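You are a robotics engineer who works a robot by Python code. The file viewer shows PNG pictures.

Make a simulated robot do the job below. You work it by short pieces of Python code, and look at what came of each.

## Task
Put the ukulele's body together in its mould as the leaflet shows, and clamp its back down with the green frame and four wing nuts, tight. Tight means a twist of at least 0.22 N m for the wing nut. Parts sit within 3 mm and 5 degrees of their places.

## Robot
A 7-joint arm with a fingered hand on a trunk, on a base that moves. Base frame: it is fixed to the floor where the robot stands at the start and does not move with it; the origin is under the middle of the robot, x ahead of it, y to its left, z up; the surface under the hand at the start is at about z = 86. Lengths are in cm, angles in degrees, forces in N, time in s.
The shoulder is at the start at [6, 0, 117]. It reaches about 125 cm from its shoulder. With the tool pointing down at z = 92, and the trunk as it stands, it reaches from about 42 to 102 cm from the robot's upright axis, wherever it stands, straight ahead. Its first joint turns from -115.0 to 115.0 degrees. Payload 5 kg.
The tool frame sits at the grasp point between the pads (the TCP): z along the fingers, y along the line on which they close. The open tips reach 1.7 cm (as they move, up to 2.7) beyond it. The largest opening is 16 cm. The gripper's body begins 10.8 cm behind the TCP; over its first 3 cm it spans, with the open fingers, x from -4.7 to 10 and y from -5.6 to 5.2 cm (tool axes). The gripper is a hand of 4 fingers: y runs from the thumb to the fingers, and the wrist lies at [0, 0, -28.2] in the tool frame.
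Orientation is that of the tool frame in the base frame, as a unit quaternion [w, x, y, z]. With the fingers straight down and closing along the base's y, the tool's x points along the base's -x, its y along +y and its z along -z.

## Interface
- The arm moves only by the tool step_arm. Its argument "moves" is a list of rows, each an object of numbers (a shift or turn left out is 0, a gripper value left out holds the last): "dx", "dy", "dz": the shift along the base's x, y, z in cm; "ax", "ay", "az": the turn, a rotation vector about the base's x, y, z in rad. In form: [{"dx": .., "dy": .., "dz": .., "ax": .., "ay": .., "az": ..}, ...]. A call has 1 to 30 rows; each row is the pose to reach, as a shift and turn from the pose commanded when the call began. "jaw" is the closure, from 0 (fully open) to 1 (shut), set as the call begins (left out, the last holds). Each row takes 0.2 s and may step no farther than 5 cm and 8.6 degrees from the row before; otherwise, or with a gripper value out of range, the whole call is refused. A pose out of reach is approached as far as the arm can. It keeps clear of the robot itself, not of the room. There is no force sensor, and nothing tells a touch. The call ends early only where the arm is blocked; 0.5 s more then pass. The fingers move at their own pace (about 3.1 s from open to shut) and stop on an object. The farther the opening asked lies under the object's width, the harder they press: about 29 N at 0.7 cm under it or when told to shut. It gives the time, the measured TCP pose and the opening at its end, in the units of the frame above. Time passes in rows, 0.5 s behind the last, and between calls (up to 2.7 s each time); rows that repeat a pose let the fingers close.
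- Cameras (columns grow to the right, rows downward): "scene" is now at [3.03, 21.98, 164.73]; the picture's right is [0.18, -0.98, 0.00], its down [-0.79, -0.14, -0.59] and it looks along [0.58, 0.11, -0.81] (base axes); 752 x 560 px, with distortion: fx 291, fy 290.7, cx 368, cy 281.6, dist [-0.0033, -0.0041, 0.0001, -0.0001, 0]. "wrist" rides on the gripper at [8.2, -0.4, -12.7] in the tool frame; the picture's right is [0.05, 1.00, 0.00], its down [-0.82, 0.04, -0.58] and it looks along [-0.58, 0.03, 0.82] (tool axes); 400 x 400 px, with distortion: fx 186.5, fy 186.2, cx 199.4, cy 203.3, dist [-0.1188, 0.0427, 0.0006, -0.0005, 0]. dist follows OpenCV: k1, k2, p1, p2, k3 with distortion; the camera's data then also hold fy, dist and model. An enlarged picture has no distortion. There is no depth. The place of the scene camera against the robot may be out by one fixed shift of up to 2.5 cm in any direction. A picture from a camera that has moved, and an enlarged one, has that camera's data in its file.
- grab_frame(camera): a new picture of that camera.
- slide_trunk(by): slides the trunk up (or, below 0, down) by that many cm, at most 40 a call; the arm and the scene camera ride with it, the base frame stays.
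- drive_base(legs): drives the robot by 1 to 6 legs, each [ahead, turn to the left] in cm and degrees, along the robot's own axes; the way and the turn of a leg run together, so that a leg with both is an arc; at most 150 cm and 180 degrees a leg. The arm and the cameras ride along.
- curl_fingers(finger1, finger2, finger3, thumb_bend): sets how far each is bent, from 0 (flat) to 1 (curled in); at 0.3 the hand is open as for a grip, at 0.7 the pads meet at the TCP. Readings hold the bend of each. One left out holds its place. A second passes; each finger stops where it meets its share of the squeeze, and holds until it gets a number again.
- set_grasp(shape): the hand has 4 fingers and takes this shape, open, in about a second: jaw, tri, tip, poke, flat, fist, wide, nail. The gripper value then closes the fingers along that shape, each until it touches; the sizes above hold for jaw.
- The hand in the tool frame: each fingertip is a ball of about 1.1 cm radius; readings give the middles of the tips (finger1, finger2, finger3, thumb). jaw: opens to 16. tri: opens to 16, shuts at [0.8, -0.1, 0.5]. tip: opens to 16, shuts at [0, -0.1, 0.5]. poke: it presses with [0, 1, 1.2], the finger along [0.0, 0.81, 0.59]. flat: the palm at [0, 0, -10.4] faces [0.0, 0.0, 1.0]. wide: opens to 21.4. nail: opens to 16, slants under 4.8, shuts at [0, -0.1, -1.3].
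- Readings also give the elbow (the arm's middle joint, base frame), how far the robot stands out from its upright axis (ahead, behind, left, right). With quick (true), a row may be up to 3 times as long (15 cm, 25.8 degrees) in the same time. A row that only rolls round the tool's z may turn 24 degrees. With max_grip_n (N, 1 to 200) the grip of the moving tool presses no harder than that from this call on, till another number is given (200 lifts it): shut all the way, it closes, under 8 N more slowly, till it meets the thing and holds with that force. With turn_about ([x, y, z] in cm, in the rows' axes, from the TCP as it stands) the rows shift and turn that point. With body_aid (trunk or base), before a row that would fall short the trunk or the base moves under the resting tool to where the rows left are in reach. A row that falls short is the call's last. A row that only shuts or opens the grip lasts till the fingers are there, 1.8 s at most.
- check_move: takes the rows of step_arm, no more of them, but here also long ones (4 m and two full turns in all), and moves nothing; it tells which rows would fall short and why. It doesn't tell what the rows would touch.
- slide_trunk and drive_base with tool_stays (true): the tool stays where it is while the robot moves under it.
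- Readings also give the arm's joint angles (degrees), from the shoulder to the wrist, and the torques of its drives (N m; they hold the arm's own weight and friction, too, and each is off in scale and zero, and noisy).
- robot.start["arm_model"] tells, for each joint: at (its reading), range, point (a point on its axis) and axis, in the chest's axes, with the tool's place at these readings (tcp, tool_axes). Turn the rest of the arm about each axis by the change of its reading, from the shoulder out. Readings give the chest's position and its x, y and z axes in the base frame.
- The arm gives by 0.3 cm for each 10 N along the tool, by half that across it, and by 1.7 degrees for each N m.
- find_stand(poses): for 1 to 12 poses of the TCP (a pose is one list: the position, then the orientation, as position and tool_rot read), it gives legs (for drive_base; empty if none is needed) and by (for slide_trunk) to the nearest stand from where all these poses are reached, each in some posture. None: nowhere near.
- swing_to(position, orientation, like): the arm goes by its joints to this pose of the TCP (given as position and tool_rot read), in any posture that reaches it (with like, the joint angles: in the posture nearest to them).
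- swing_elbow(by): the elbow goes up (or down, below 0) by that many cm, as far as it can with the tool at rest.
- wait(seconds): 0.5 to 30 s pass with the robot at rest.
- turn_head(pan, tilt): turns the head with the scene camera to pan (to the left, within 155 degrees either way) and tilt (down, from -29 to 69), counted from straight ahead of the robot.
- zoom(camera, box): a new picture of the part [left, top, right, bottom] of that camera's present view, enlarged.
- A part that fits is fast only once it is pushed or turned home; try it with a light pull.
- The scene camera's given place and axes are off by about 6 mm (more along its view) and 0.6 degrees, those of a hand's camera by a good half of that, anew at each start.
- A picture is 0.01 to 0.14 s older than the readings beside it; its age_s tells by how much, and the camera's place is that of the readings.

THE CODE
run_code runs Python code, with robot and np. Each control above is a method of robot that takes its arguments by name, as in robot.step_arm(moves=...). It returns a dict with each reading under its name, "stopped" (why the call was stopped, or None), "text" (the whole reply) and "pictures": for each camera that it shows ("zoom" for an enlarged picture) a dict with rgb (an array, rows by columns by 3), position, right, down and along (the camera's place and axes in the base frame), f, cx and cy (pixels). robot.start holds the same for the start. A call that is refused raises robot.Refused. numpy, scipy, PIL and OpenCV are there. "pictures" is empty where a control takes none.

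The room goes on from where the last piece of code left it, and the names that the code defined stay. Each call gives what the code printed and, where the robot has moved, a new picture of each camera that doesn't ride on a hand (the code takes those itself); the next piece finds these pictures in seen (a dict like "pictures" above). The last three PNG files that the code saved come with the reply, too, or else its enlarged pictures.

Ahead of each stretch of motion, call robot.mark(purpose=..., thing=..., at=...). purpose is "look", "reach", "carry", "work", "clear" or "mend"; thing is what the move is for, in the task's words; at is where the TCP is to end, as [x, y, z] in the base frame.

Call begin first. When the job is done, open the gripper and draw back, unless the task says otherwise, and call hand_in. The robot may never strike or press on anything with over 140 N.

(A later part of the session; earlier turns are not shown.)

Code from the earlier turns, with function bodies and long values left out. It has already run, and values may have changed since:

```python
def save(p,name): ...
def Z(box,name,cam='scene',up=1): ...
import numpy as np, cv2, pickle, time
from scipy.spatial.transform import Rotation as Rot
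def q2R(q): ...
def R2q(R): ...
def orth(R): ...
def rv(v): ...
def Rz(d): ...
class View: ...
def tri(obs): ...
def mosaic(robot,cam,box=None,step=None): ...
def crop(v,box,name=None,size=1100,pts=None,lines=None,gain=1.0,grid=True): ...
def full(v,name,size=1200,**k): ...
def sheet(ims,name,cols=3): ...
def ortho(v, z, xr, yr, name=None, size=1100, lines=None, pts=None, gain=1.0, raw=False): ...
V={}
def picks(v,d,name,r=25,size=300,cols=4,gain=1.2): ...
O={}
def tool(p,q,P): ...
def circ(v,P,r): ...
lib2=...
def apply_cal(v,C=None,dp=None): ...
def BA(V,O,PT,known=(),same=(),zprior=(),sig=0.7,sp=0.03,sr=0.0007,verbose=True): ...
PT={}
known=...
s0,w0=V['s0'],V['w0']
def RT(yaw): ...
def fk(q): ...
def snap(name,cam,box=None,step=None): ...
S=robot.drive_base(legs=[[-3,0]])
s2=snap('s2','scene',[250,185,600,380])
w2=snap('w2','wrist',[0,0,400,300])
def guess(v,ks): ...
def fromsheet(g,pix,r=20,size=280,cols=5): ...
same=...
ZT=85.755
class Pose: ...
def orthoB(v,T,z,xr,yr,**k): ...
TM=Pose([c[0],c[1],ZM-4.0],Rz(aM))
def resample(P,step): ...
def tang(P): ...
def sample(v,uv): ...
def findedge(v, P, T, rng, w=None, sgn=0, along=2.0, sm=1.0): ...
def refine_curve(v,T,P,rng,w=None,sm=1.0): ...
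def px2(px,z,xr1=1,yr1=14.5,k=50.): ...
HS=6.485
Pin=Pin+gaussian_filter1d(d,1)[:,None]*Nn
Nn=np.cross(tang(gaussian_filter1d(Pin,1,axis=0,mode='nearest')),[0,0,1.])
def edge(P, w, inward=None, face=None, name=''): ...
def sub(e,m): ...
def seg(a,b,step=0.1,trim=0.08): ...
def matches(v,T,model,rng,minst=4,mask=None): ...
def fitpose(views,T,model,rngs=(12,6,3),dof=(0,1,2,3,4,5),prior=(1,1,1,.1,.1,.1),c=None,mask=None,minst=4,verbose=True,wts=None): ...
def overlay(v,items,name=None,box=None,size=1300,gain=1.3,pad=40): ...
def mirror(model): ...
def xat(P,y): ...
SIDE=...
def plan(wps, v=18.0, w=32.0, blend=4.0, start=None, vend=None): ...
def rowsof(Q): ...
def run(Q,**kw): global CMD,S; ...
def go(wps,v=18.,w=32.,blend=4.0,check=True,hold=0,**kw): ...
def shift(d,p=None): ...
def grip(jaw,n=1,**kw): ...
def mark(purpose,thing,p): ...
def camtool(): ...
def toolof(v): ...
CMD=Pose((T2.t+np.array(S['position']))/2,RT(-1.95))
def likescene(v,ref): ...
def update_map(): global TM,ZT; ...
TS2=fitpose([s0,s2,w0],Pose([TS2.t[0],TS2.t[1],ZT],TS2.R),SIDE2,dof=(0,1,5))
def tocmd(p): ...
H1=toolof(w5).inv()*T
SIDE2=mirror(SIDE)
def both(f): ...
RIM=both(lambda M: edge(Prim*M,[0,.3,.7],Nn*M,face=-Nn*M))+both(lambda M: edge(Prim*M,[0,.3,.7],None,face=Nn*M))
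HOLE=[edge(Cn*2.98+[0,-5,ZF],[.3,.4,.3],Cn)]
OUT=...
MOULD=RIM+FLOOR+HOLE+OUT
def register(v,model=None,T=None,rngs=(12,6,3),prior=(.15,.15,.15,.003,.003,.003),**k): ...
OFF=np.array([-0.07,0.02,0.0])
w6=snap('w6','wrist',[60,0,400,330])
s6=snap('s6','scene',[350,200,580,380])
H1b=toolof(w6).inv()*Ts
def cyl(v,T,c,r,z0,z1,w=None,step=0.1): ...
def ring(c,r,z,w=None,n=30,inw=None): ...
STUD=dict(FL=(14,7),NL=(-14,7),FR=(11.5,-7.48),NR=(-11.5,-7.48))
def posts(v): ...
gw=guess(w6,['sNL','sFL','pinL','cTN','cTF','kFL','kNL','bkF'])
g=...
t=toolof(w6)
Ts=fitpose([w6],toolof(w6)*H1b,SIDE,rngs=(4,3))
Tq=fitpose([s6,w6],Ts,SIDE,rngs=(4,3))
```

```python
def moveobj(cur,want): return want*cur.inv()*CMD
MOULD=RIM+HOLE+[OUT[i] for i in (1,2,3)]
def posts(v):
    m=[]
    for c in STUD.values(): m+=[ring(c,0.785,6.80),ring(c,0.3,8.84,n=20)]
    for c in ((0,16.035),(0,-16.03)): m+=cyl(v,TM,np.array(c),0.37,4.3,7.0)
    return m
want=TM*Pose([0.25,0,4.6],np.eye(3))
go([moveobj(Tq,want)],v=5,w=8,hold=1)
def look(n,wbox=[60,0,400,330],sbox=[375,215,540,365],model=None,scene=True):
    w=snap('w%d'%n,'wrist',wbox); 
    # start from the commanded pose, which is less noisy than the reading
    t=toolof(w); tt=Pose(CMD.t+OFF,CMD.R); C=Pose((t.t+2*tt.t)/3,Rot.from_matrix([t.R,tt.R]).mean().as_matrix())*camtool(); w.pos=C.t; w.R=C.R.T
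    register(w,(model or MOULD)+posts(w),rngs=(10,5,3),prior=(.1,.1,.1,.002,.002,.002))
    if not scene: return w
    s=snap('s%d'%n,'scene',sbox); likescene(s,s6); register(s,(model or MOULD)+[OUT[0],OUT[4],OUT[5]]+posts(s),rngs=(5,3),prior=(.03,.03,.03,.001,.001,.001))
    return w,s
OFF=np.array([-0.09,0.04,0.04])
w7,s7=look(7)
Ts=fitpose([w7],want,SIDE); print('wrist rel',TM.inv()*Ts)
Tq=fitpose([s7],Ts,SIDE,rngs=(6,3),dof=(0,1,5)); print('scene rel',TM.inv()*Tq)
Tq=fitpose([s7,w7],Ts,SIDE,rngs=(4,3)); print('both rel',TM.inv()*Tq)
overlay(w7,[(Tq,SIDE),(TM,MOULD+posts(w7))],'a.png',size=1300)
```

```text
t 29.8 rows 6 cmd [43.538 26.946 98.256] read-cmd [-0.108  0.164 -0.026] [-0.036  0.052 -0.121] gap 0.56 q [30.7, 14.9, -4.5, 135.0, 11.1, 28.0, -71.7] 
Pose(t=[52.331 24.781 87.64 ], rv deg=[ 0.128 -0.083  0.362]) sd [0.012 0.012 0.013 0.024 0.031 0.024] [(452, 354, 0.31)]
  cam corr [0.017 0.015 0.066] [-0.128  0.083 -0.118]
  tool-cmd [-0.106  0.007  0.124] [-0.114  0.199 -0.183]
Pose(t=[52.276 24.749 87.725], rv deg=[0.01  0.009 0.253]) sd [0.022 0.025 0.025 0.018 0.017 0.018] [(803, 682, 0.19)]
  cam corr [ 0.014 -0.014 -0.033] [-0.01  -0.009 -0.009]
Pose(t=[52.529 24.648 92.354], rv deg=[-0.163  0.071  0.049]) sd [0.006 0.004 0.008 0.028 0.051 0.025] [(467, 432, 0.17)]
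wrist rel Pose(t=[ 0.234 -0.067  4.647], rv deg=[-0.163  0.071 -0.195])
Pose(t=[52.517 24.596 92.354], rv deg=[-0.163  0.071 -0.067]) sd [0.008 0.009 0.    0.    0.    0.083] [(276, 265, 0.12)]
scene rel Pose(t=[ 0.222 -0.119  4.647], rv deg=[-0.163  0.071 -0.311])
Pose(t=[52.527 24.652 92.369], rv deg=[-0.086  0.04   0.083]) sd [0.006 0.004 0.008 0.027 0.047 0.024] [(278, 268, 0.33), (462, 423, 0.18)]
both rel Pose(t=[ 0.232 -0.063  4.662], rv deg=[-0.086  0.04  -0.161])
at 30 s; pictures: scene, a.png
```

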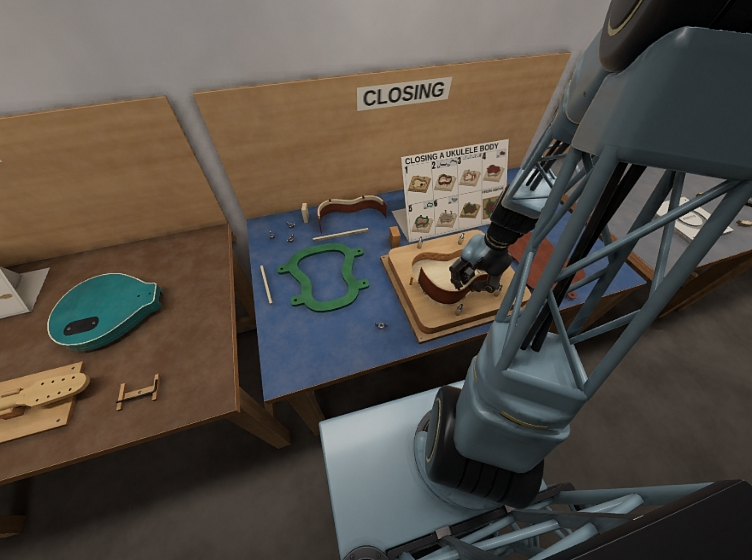

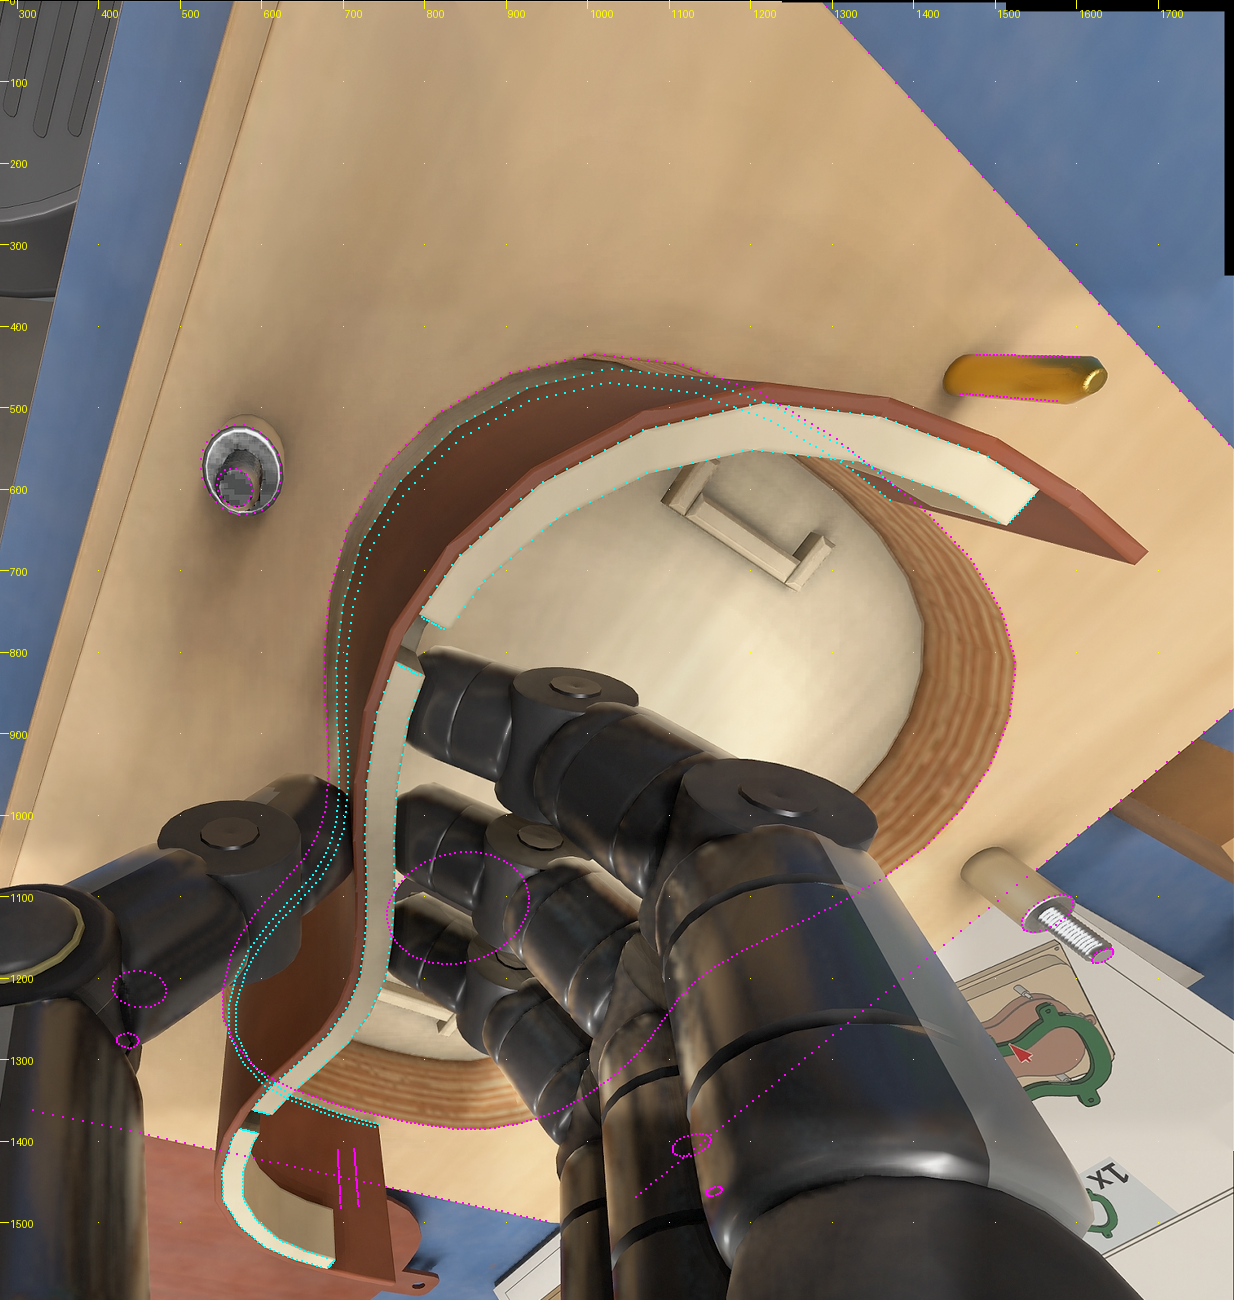

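```python
cur=Pose(Tq.t+[0,-0.012,0],Tq.R)
a=moveobj(cur,TM*Pose([0.25,0,4.35],np.eye(3))); a.blend=0.15
b=moveobj(cur,TM*Pose([0.2,0,0.35],np.eye(3)))
go([a,b],v=3.5,w=8,hold=1)
w8,s8=look(8)
Ts=fitpose([w8],TM*Pose([0.2,0,0.35],np.eye(3)),SIDE[:2]+SIDE[3:]); print('wrist rel',TM.inv()*Ts); print('in hand',toolof(w8).inv()*Ts)
Tq=fitpose([s8,w8],Ts,SIDE[:2]+SIDE[3:],rngs=(4,3)); print('both rel',TM.inv()*Tq)
overlay(w8,[(Tq,SIDE),(TM,MOULD+posts(w8))],'a.png',size=1300)
```

```text
t 31.8 rows 10 cmd [43.495 26.986 93.942] read-cmd [-0.195 -0.046  0.108] [-0.069  0.187 -0.119] gap 0.56 q [32.6, 20.1, -2.6, 136.0, 13.3, 22.0, -74.4] 
Pose(t=[52.368 24.765 87.715], rv deg=[ 0.126 -0.087  0.273]) sd [0.008 0.008 0.011 0.019 0.028 0.02 ] [(420, 361, 0.37)]
  cam corr [-0.04  -0.001 -0.007] [-0.127  0.087 -0.03 ]
  tool-cmd [-0.158 -0.064  0.054] [-0.18   0.221 -0.173]
Pose(t=[52.268 24.75  87.728], rv deg=[0.008 0.01  0.254]) sd [0.022 0.024 0.025 0.018 0.017 0.018] [(885, 755, 0.18)]
  cam corr [ 0.022 -0.016 -0.036] [-0.008 -0.01  -0.011]
Pose(t=[52.52  24.681 88.123], rv deg=[-0.112 -0.841  0.393]) sd [0.015 0.004 0.012 0.031 0.115 0.025] [(392, 360, 0.17)]
wrist rel Pose(t=[ 0.225 -0.033  0.416], rv deg=[-0.114 -0.841  0.149])
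in hand Pose(t=[-5.893  6.841  6.504], rv deg=[ -95.782 -149.772   -5.304])
Pose(t=[52.502 24.686 88.116], rv deg=[-0.058 -0.706  0.412]) sd [0.014 0.004 0.012 0.028 0.108 0.024] [(193, 186, 0.19), (384, 350, 0.18)]
both rel Pose(t=[ 0.207 -0.029  0.409], rv deg=[-0.059 -0.706  0.168])
at 32 s; pictures: scene, a.png
```

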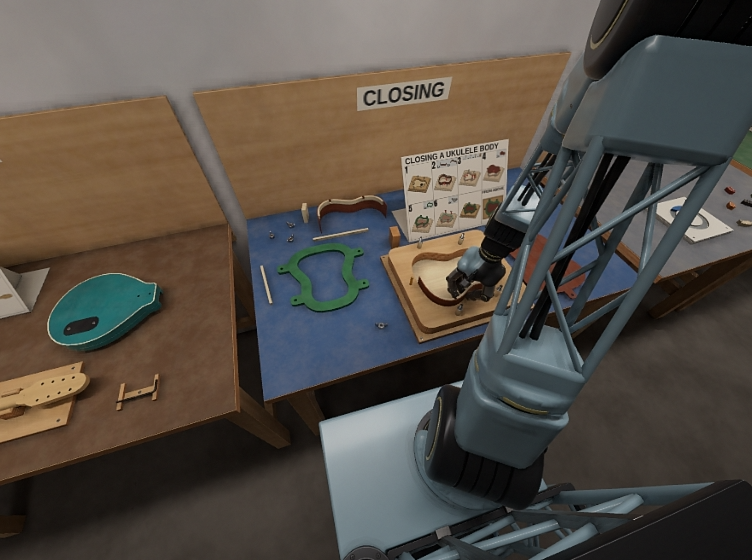

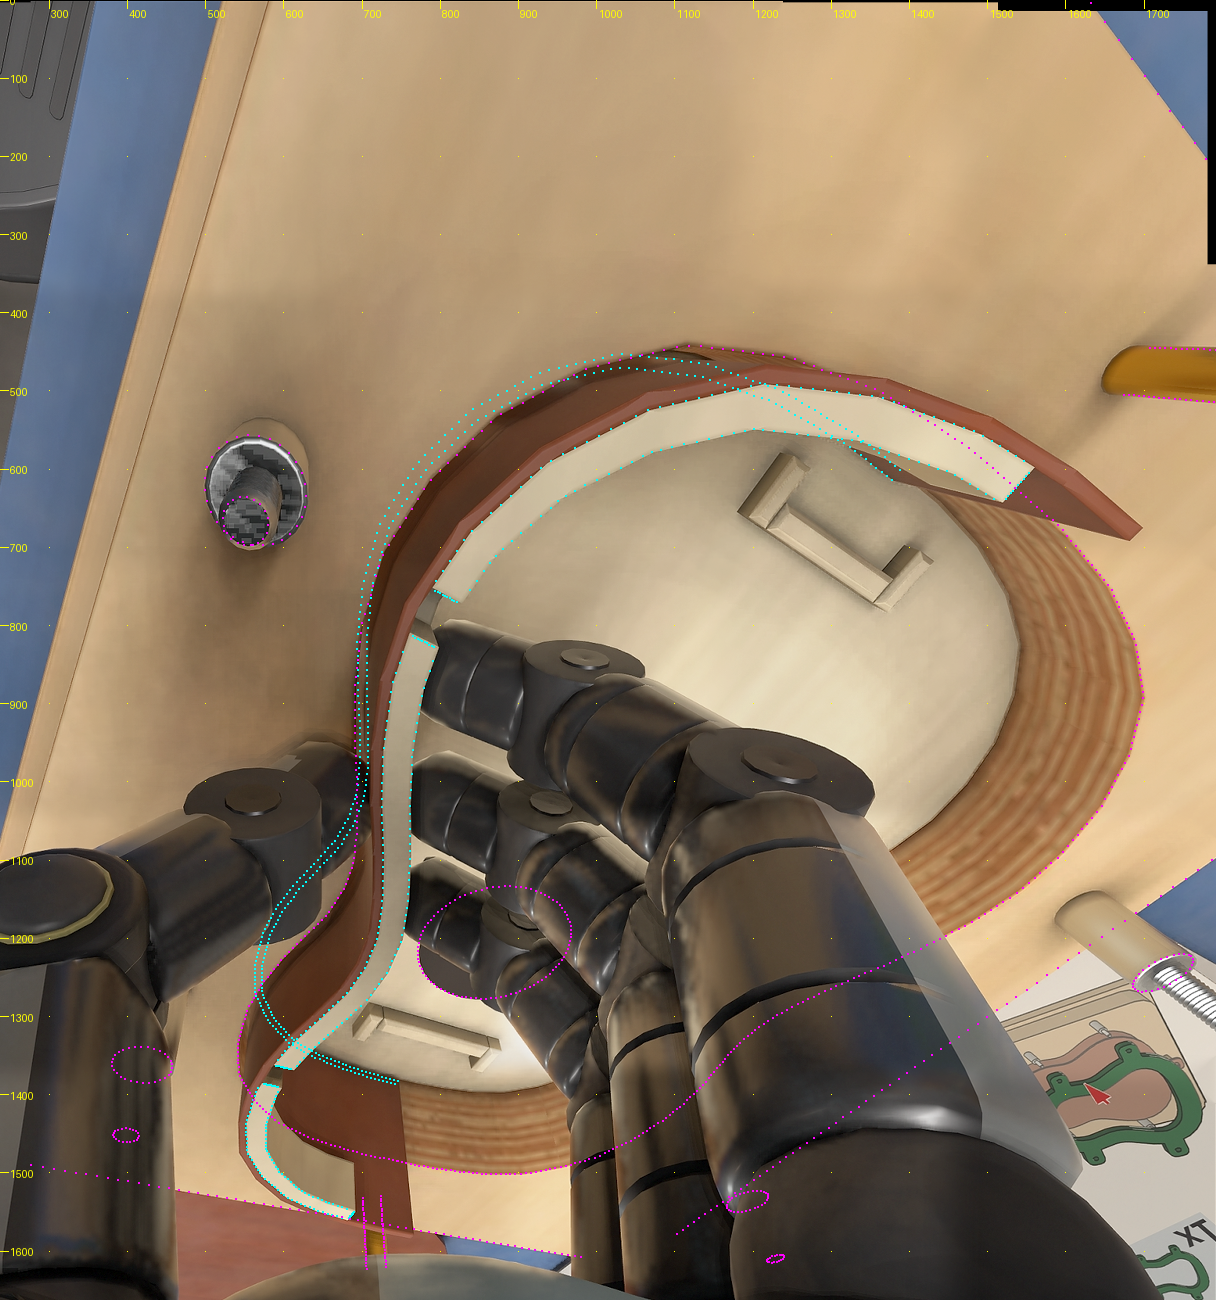

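```python
a=moveobj(Tq,TM*Pose([-0.1,0,-0.02],np.eye(3)))
go([a],v=2,w=4,hold=1)
mark('clear','near side of the body',shift([0,0,8]))
grip(0.80)
w9,s9=look(9)
SIDEin=SIDE[:2]+SIDE[3:]
Tq=fitpose([s9,w9],TM*Pose([0,0,0.02],np.eye(3)),SIDEin,rngs=(10,5,3)); print('both rel',TM.inv()*Tq)
overlay(w9,[(Tq,SIDE),(TM,MOULD+posts(w9))],'a.png',size=1300)
```

```text
t 32.3 rows 2 cmd [43.267 27.034 93.625] read-cmd [-0.097 -0.104  0.015] [-0.073 -0.01   0.059] gap 0.57 q [32.5, 20.4, -2.8, 135.9, 13.0, 22.2, -74.3] 
t 34.0 rows 1 cmd [43.267 27.034 93.625] read-cmd [-0.137 -0.104  0.175] [-0.205  0.21   0.058] gap 4.0 q [32.0, 20.3, -3.2, 135.8, 12.7, 22.4, -73.7] 
tips [[2.97, 2.61, 0.59], [0.01, 2.75, 0.53], [-3.06, 2.55, 0.57], [-0.04, -3.5, 0.38]] bend [0.62, 0.62, 0.62, 0.58]
Pose(t=[52.339 24.81  87.563], rv deg=[ 0.165 -0.051  0.273]) sd [0.008 0.009 0.009 0.019 0.024 0.021] [(500, 411, 0.4)]
  cam corr [-0.023 -0.034  0.13 ] [-0.165  0.051 -0.029]
  tool-cmd [-0.115 -0.122  0.265] [-0.298  0.184 -0.089]
Pose(t=[52.269 24.736 87.723], rv deg=[0.009 0.01  0.249]) sd [0.022 0.024 0.025 0.018 0.017 0.018] [(907, 790, 0.22)]
  cam corr [ 0.016 -0.006 -0.031] [-0.009 -0.01  -0.005]
Pose(t=[52.276 24.693 87.722], rv deg=[-0.084  0.105  0.377]) sd [0.014 0.004 0.012 0.028 0.109 0.024] [(176, 147, 0.35), (403, 352, 0.21)]
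both rel Pose(t=[-0.019 -0.021  0.015], rv deg=[-0.084  0.105  0.133])
at 34 s; pictures: scene, a.png
```

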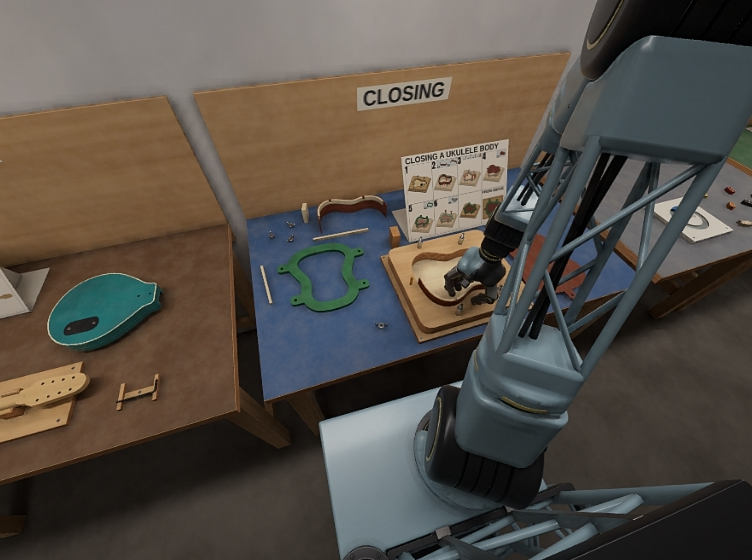

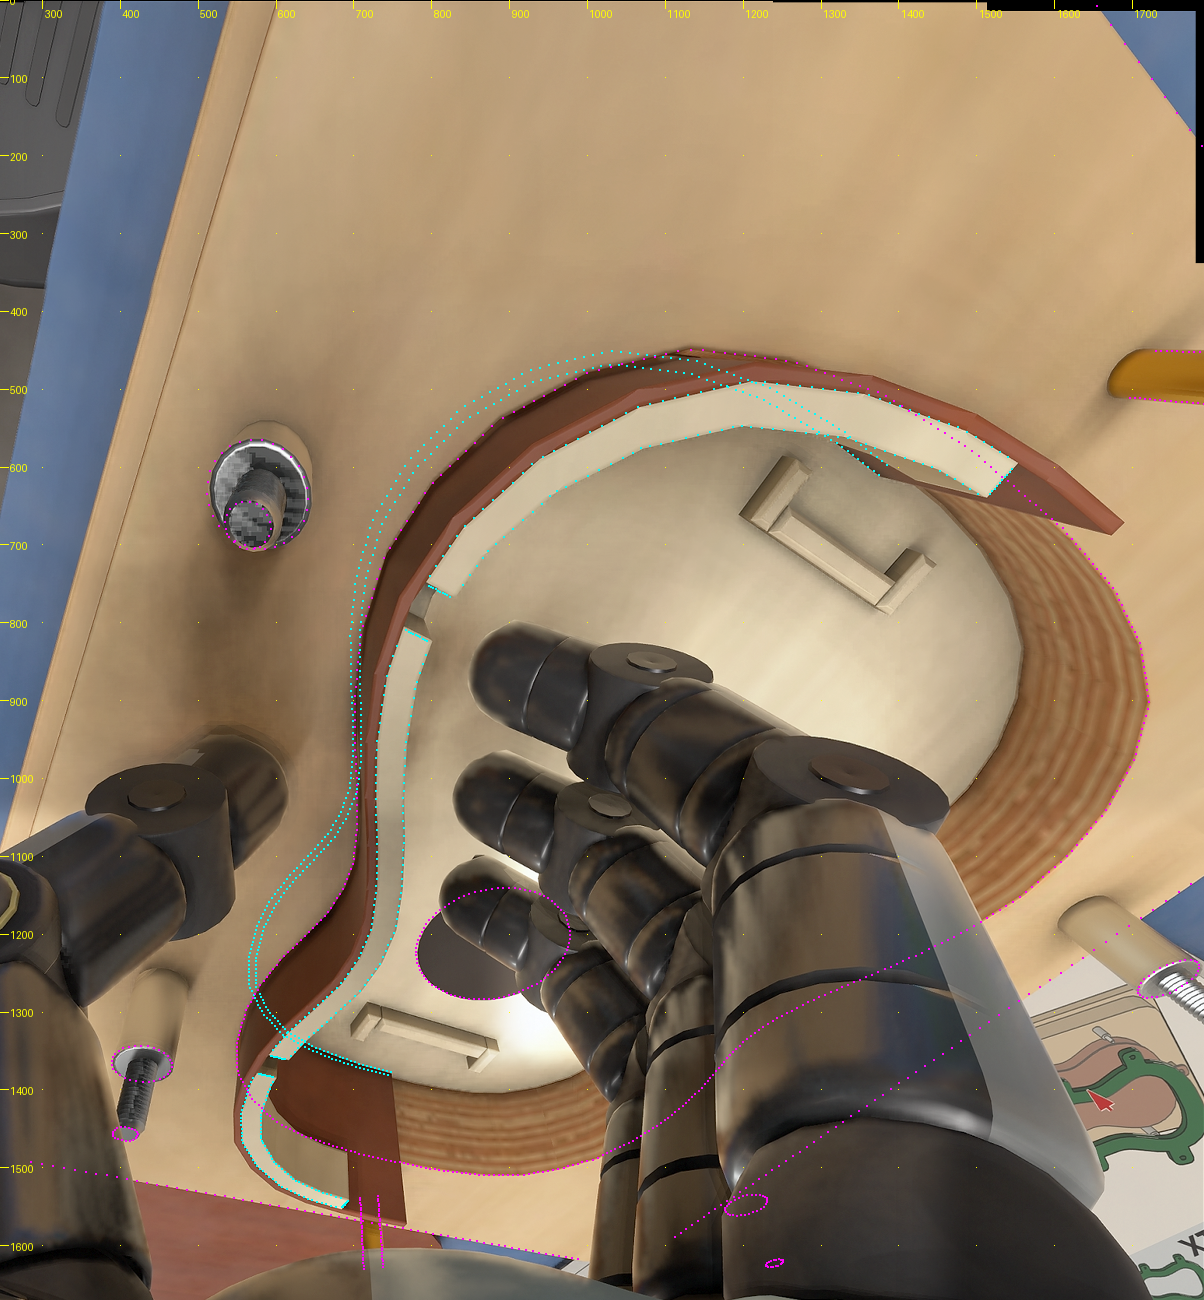

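```python
TA=Tq
T6=toolof(w6)
for nm,a,b in [('thumb knuckle',(838,510),(290,1153)),('f1 knuckle',(608,407),(1228,980)),('f1 joint',(620,480),(985,843)),('thumb joint',(762,515),(562,1022))]:
    P,e=tri([(s6,a),(w6,b)]); print(nm,T6.inv()(P),e)
print('wall foot',w2.onz((1500,1347),ZT),w2.onz((900,1344),ZT),w2.onz((200,1342),ZT),w0.onz((1000,1358),ZT))
p=seen['scene']; sv=View(p['rgb'],p['position'],[p['right'],p['down'],p['along']],p['f'],p['cx'],p['cy'],'scene'); sv.pos=s6.pos; sv.R=s6.R
p0=robot.start['pictures']['scene']; sv0=View(p0['rgb'],p0['position'],[p0['right'],p0['down'],p0['along']],p0['f'],p0['cx'],p0['cy'],'scene'); sv0.pos=s0.pos; sv0.R=s0.R
print('wall top corner',tri([(sv,(194,93)),(sv0,(215,60))]))
TS2=fitpose([s0,s2,w0],TS2,SIDE2,dof=(0,1,5),rngs=(3,))
s=snap('s9b','scene',[255,185,410,330]); likescene(s,s9); fitpose([s],TS2,SIDE2,dof=(0,1,5)); full(s,'a.png',1000)
```

```text
thumb knuckle [ 1.236 -5.477 -4.743] [0.033221262049316906, 0.03322126204931574]
f1 knuckle [ 4.097  4.872 -4.753] [0.05090823261437749, 0.050908232614362676]
f1 joint [ 4.164  3.064 -1.178] [0.026392166681863463, 0.026392166681852604]
thumb joint [ 1.298 -2.722 -1.641] [0.0013358163778982265, 0.0013358163778912145]
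wall foot [105.799 118.843  85.901] [105.958  76.64   85.901] [106.303  28.129  85.901] [106.202  34.7    85.901]
wall top corner (array([106.642,  89.411, 131.345]), [0.08286441167185217, 0.08286441167184594])
Pose(t=[89.672 48.733 85.901], rv deg=[0.    0.    2.867]) sd [0.005 0.005 0.    0.    0.    0.039] [(418, 401, 0.15), (554, 551, 0.22), (526, 526, 0.17)]
Pose(t=[89.663 48.699 85.901], rv deg=[0.    0.    2.831]) sd [0.007 0.007 0.    0.    0.    0.057] [(571, 568, 0.19)]
at 34 s; pictures: a.png
```

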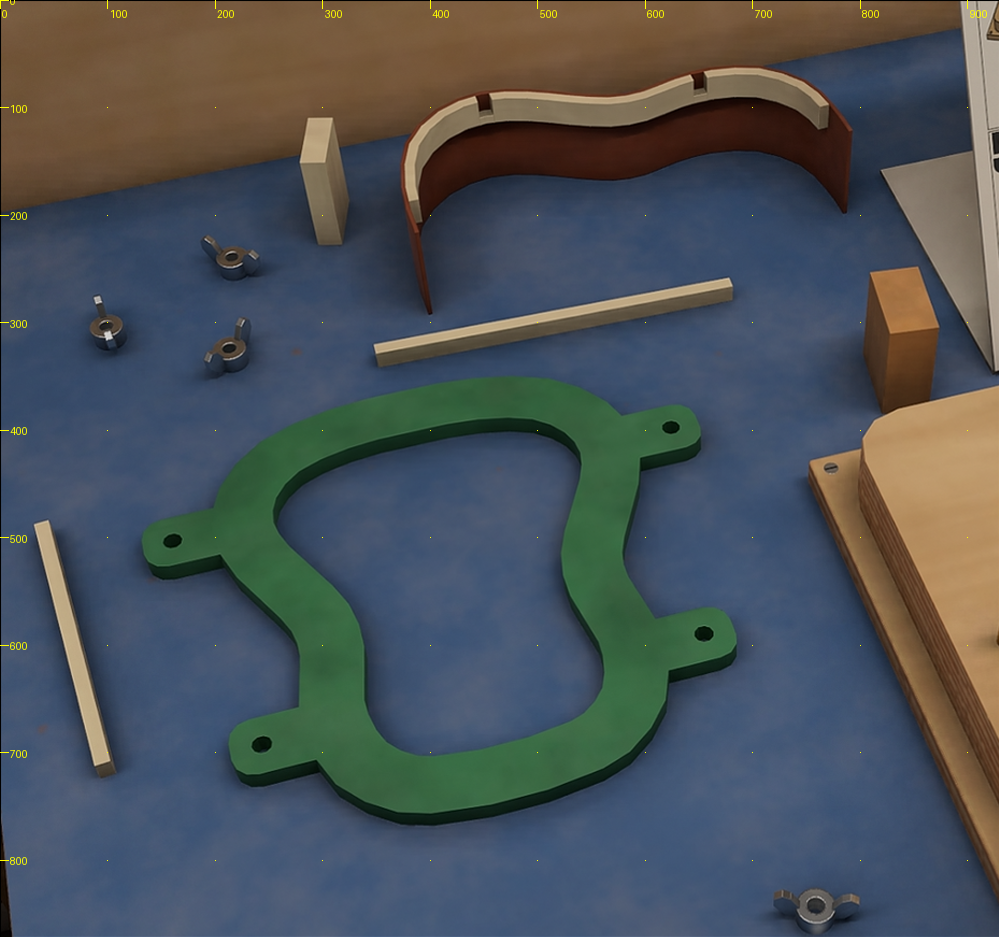

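```python
M=np.array([-1,1,1.])
fo=resample((Pin+(0.255+1.05)*Nn)*M,0.02); ti=resample((Pin-(0.6+1.15)*Nn)*M,0.02)
def near(P,y): m=P[:,0]>5; return P[m][np.argmin(np.abs(P[m][:,1]-y))]
f3=near(fo,-4.75); k=np.where((fo[:,1]>-2)&(fo[:,0]>5)&(fo[:,1]<4))[0]; f1=fo[k[np.argmin(np.abs(np.linalg.norm(fo[k]-f3,axis=1)-6))]]
dx=(f1-f3)/6; dy=np.array([dx[1],-dx[0],0]); cm=(f1+f3)/2
k=np.where((ti[:,0]>4)&(abs(ti[:,1]+2)<3))[0]; th_=ti[k[np.argmin(np.abs((ti[k]-cm)@dx))]]
k=np.where((fo[:,0]>4)&(abs(fo[:,1]+2)<3))[0]; f2=fo[k[np.argmin(np.abs((fo[k]-cm)@dx))]]
print(f1,f2,f3,th_,dx)
c=(cm+th_)/2+0.05*dy; yaw2=np.degrees(np.arctan2(-dx[1],-dx[0]))
GS2=Pose([c[0],c[1],HS-0.35],RT(yaw2)@rv([np.radians(-4.3),0,0])); print(GS2.t,yaw2,GS2.R)
OFF=np.array([-0.1,-0.02,0.03])
G=TS2*GS2; pre=shift([0,0,3.0],G)
up=shift([0,0,7.5]); 
mark('reach','far side of the body',G)
via=Pose([62,42,103],Rot.from_matrix([up.R,G.R]).mean().as_matrix()); via.blend=10
via2=shift([-1.0,0,5.5],pre)
go([up,via,tocmd(via2),tocmd(pre)],v=22,jaw=0.79)
print(S['fingertips'])
w10=snap('w10','wrist',[0,0,400,330])
T=fitpose([w10],TS2,SIDE2); print((toolof(w10).inv()*T).inv(),GS2)
overlay(w10,[(T,SIDE2)],'a.png')
```

```text
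[10.272  1.204  6.485] [ 9.11  -1.67   6.485] [ 9.537 -4.759  6.485] [ 6.076 -1.298  6.485] [0.123 0.994 0.   ]
[ 8.04  -1.544  6.135] -97.03440376576322 [[ 0.122  0.99   0.074]
 [ 0.992 -0.122 -0.009]
 [ 0.     0.075 -0.997]]
t 38.5 rows 19 cmd [97.879 47.613 95.006] read-cmd [-0.129 -0.003  0.054] [0.071 0.16  0.276] gap 3.35 q [-1.6, 61.0, -6.2, 52.4, 6.1, 62.6, -1.9] 
[[3.11, 2.68, 0.58], [0.01, 2.75, 0.53], [-3.05, 2.77, 0.59], [0.04, -3.02, 0.4]]
Pose(t=[89.651 48.747 85.964], rv deg=[-0.049 -0.089  2.932]) sd [0.005 0.004 0.012 0.052 0.049 0.029] [(438, 431, 0.21)]
Pose(t=[ 8.003 -1.704  9.139], rv deg=[132.367 117.545   4.256]) Pose(t=[ 8.04  -1.544  6.135], rv deg=[132.394 117.061   4.395])
at 39 s; pictures: scene, a.png
```

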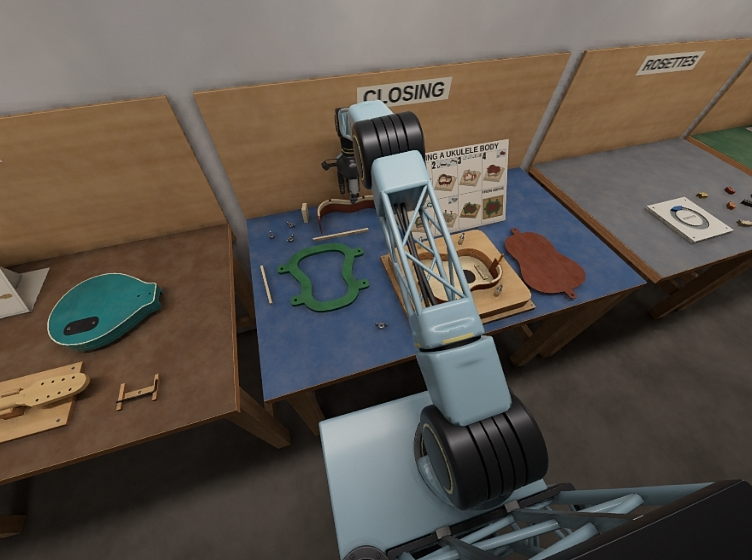

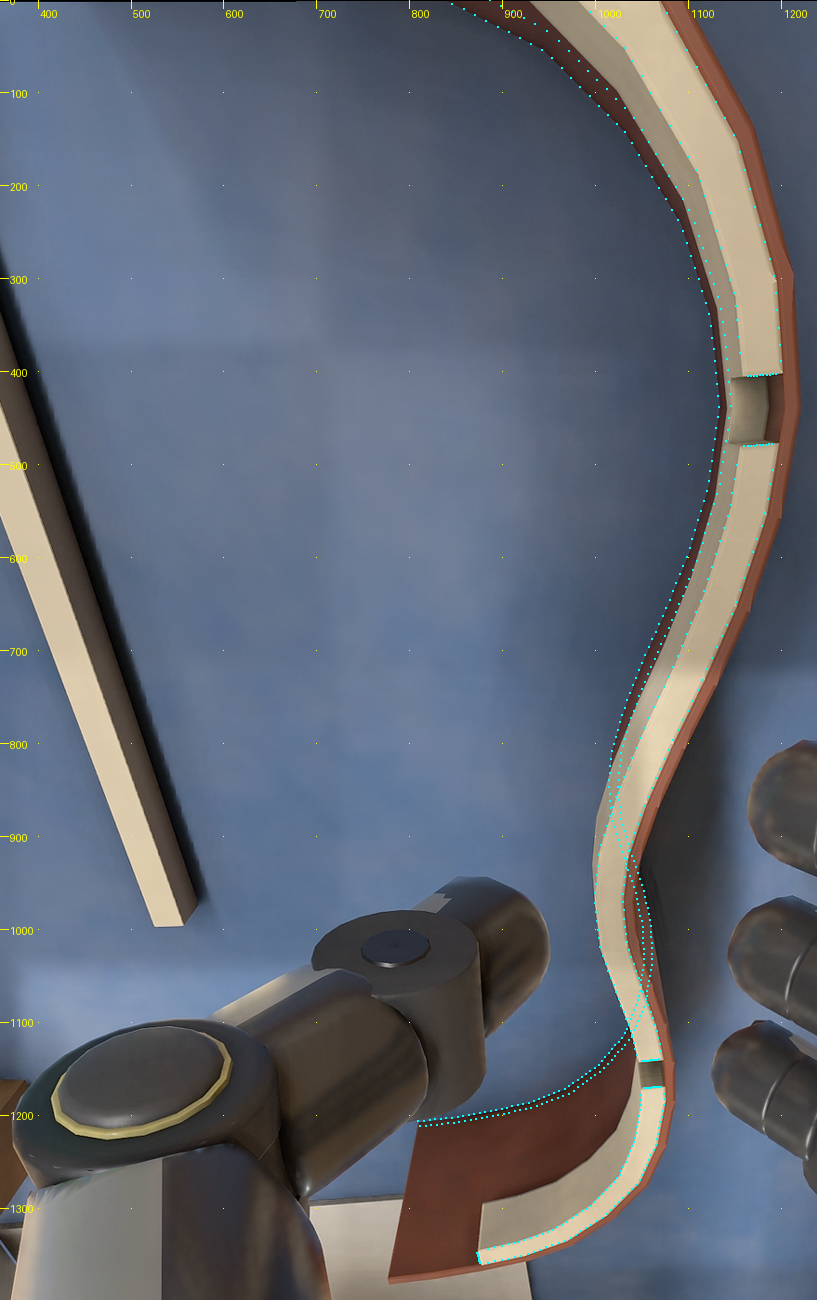

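```python
go([shift([0.04,0.12,-3.0])],v=8)
grip(1.0,max_grip_n=15)
w11=snap('w11','wrist',[100,0,300,300])
T=fitpose([w11],TS2,SIDE2); H2=toolof(w11).inv()*T; print(H2.inv(),GS2)
assert S['finger_gap']>0.4 and np.linalg.norm(H2.inv().t-GS2.t)<0.5
tgt=TM*Pose([0.8,0,5.4],np.eye(3))*H2.inv(); print(tgt)
mark('carry','far side of the body',shift([-0.8,0,-5.4],tgt))
a=shift([-0.5,0,105.5-CMD.t[2]]); m=Pose([66,46.5,105.5],tgt.R); m.blend=10; b=Pose([tgt.t[0],tgt.t[1],105.5],tgt.R); b.blend=3
go([a,m,tocmd(b),tocmd(tgt)],v=20,blend=4,hold=1)
MOULD1=[RIM[1],RIM[3]]+HOLE+[OUT[i] for i in (1,2,3)]
SA=[dict(e,P=(TM.inv()*TA)(e['P'])) for e in SIDEin]
w12,s12=look(12,wbox=[0,0,400,330],model=MOULD1+SA)
Ts=fitpose([w12],toolof(w12)*H2,SIDE2); print('wrist rel',TM.inv()*Ts)
Tq=fitpose([s12],Ts,SIDE2,rngs=(6,3),dof=(0,1,5)); print('scene rel',TM.inv()*Tq)
Tq=fitpose([s12,w12],Ts,SIDE2,rngs=(4,3)); print('both rel',TM.inv()*Tq)
overlay(w12,[(Tq,SIDE2),(TM,MOULD1+SA+posts(w12))],'a.png',size=1400); overlay(s12,[(Tq,SIDE2),(TM,MOULD1+SA+posts(s12))],'b.png',size=1400)
```

```text
t 39.6 rows 3 cmd [97.919 47.733 92.006] read-cmd [-0.109 -0.023  0.094] [0.071 0.16  0.276] gap 3.35 q [-1.6, 62.7, -6.0, 52.9, 6.1, 60.5, -1.8] 
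t 41.1 rows 1 cmd [97.919 47.733 92.006] read-cmd [-0.119 -0.023  0.144] [0.071 0.16  0.276] gap 1.14 q [-1.6, 62.7, -6.0, 52.9, 6.1, 60.5, -1.8] 
tips [[3.0, 1.79, 0.72], [0.02, 0.89, 0.68], [-2.98, 1.71, 0.61], [0.02, -2.13, 0.55]] bend [0.66, 0.7, 0.67, 0.67]
Pose(t=[89.699 48.801 85.973], rv deg=[-0.16  -0.048  2.627]) sd [0.005 0.004 0.012 0.054 0.045 0.031] [(422, 390, 0.2)]
Pose(t=[ 8.116 -1.524  6.218], rv deg=[132.181 117.71    4.347]) Pose(t=[ 8.04  -1.544  6.135], rv deg=[132.394 117.061   4.395])
Pose(t=[61.217 23.228 99.325], rv deg=[131.934 117.995   4.357])
t 45.5 rows 21 cmd [61.317 23.248 99.295] read-cmd [-0.017 -0.038 -0.105] [0.009 0.105 0.138] gap 1.05 q [18.8, 27.9, -9.9, 111.0, 10.2, 38.2, -30.9] 
Pose(t=[52.312 24.722 87.716], rv deg=[-0.135  0.119  0.216]) sd [0.021 0.013 0.012 0.028 0.046 0.02 ] [(597, 536, 0.3)]
  cam corr [-0.072 -0.062  0.025] [ 0.135 -0.118  0.028]
  tool-cmd [-0.108 -0.128  0.039] [ 0.11  -0.094  0.062]
Pose(t=[52.314 24.716 87.844], rv deg=[-0.036 -0.033  0.267]) sd [0.023 0.024 0.026 0.018 0.018 0.019] [(854, 646, 0.34)]
  cam corr [ 0.045 -0.032 -0.08 ] [ 0.036  0.033 -0.023]
Pose(t=[53.082 24.476 93.29 ], rv deg=[0.045 0.645 1.124]) sd [0.005 0.004 0.011 0.055 0.045 0.031] [(420, 397, 0.2)]
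wrist rel Pose(t=[ 0.787 -0.242  5.583], rv deg=[0.047 0.645 0.88 ])
Pose(t=[53.086 24.472 93.29 ], rv deg=[0.046 0.645 0.966]) sd [0.007 0.007 0.    0.    0.    0.055] [(408, 401, 0.26)]
scene rel Pose(t=[ 0.79  -0.245  5.583], rv deg=[0.047 0.645 0.722])
Pose(t=[53.076 24.479 93.307], rv deg=[0.123 0.697 1.127]) sd [0.004 0.004 0.008 0.032 0.042 0.024] [(408, 398, 0.25), (420, 410, 0.25)]
both rel Pose(t=[ 0.781 -0.238  5.6  ], rv deg=[0.125 0.697 0.883])
at 46 s; pictures: scene, a.png, b.png
```

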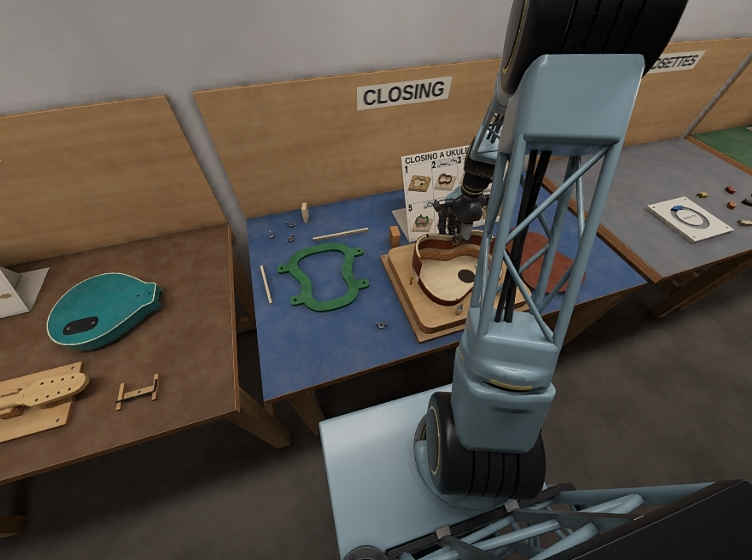

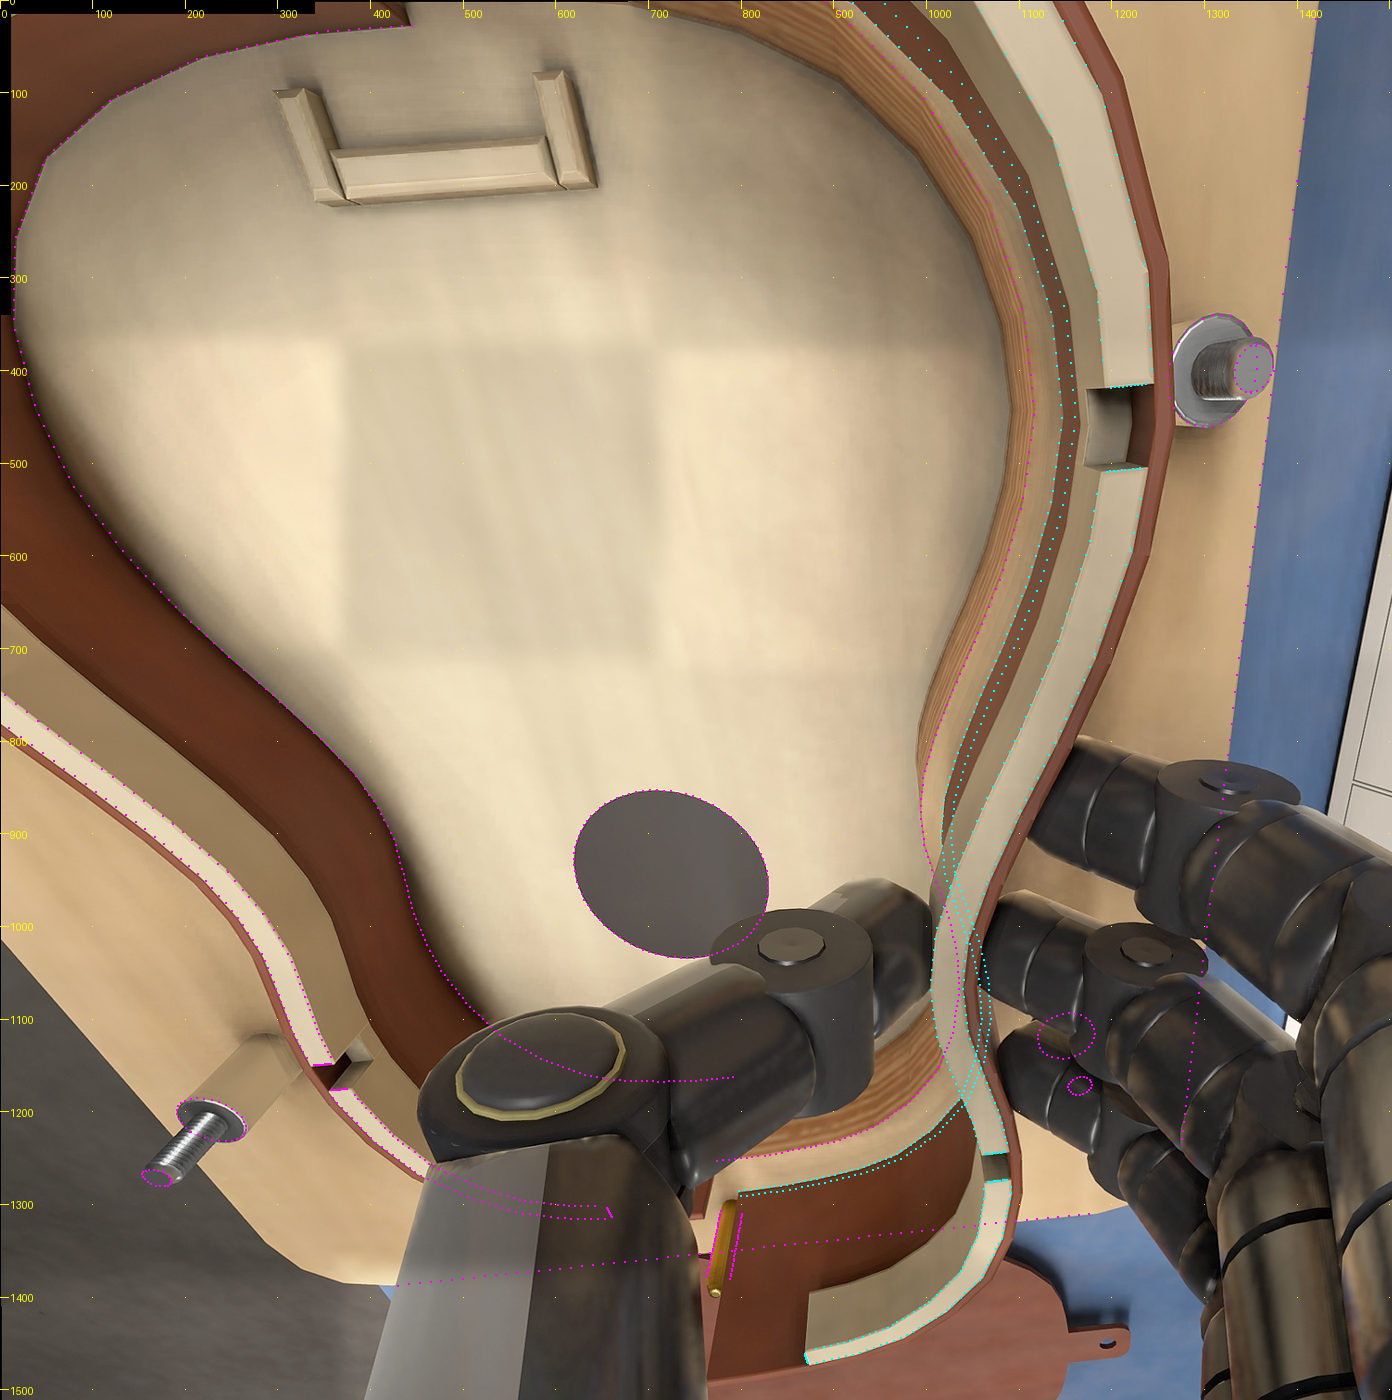

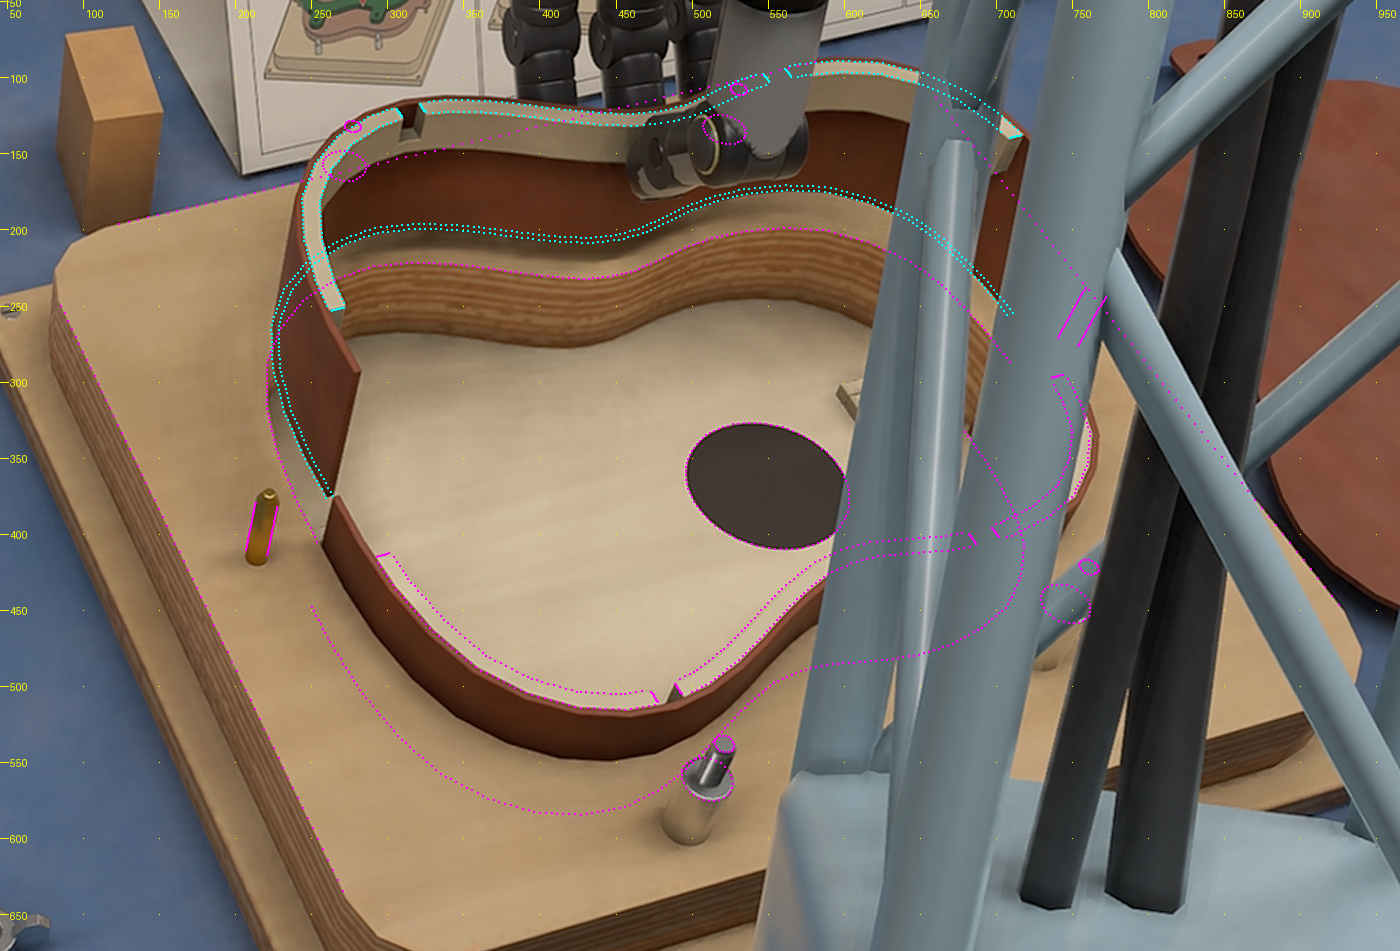

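```python
def cleat(c,hx,hy,z=0.5):
    return [edge(seg((c[0]+s*hx,c[1]-hy,z),(c[0]+s*hx,c[1]+hy,z),0.15),None) for s in (-1,1)]+[edge(seg((c[0]-hx,c[1]+s*hy,z),(c[0]+hx,c[1]+s*hy,z),0.15),None) for s in (-1,1)]
register(w12,MOULD1+posts(w12),rngs=(6,3),prior=(.1,.1,.1,.002,.002,.002))
register(s12,MOULD1+[OUT[0],OUT[4],OUT[5]]+posts(s12),rngs=(4,3),prior=(.1,.1,.1,.001,.001,.001))
for vs in ([w12],[s12],[w12,s12]):
    print('--',[v.cam for v in vs])
    T=fitpose(vs,TM*Pose([-0.02,-0.02,0.02],np.eye(3)),SIDEin,rngs=(5,3),dof=(0,1,5)); print('near',TM.inv()*T)
    T2=fitpose(vs,Tq,SIDE2,rngs=(5,3),dof=(0,1,5) if vs==[s12] else range(6)); print('far',TM.inv()*T2)
g=guess(w12,['sFL','sNR','pinR','cTF','cTN','bkF']); picks(w12,g,'a.png',r=40,size=280,cols=3)
```

```text
Pose(t=[52.291 24.728 87.719], rv deg=[0.042 0.018 0.224]) sd [0.023 0.02  0.019 0.057 0.052 0.026] [(358, 332, 0.2)]
  cam corr [-0.006  0.007 -0.014] [-0.042 -0.018  0.02 ]
  tool-cmd [-0.107 -0.131  0.031] [ 0.068 -0.113  0.082]
Pose(t=[52.253 24.763 87.777], rv deg=[0.033 0.028 0.245]) sd [0.04  0.044 0.051 0.03  0.03  0.022] [(678, 598, 0.21)]
  cam corr [ 0.005 -0.004 -0.119] [-0.033 -0.028 -0.001]
-- ['wrist']
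Pose(t=[52.282 24.661 87.727], rv deg=[0.    0.    0.388]) sd [0.005 0.004 0.    0.    0.    0.053] [(246, 197, 0.32)]
near Pose(t=[-0.013 -0.053  0.02 ], rv deg=[0.    0.    0.144])
Pose(t=[53.085 24.466 93.279], rv deg=[0.003 0.627 1.144]) sd [0.005 0.004 0.011 0.055 0.045 0.031] [(420, 397, 0.2)]
far Pose(t=[ 0.789 -0.251  5.572], rv deg=[0.004 0.627 0.9  ])
-- ['scene']
Pose(t=[52.279 24.645 87.727], rv deg=[0.    0.    0.292]) sd [0.01  0.009 0.    0.    0.    0.081] [(182, 142, 0.23)]
near Pose(t=[-0.016 -0.069  0.02 ], rv deg=[0.    0.    0.048])
Pose(t=[53.056 24.474 93.307], rv deg=[0.123 0.697 1.074]) sd [0.006 0.006 0.    0.    0.    0.052] [(408, 403, 0.19)]
far Pose(t=[ 0.76  -0.244  5.6  ], rv deg=[0.125 0.697 0.831])
-- ['wrist', 'scene']
Pose(t=[52.281 24.658 87.727], rv deg=[0.    0.    0.352]) sd [0.004 0.004 0.    0.    0.    0.042] [(245, 188, 0.29), (181, 144, 0.36)]
near Pose(t=[-0.014 -0.056  0.02 ], rv deg=[0.    0.    0.108])
Pose(t=[53.078 24.461 93.29 ], rv deg=[0.107 0.699 1.124]) sd [0.004 0.004 0.008 0.031 0.042 0.025] [(419, 396, 0.23), (408, 405, 0.2)]
far Pose(t=[ 0.782 -0.256  5.583], rv deg=[0.108 0.699 0.88 ])
at 46 s; pictures: a.png
```

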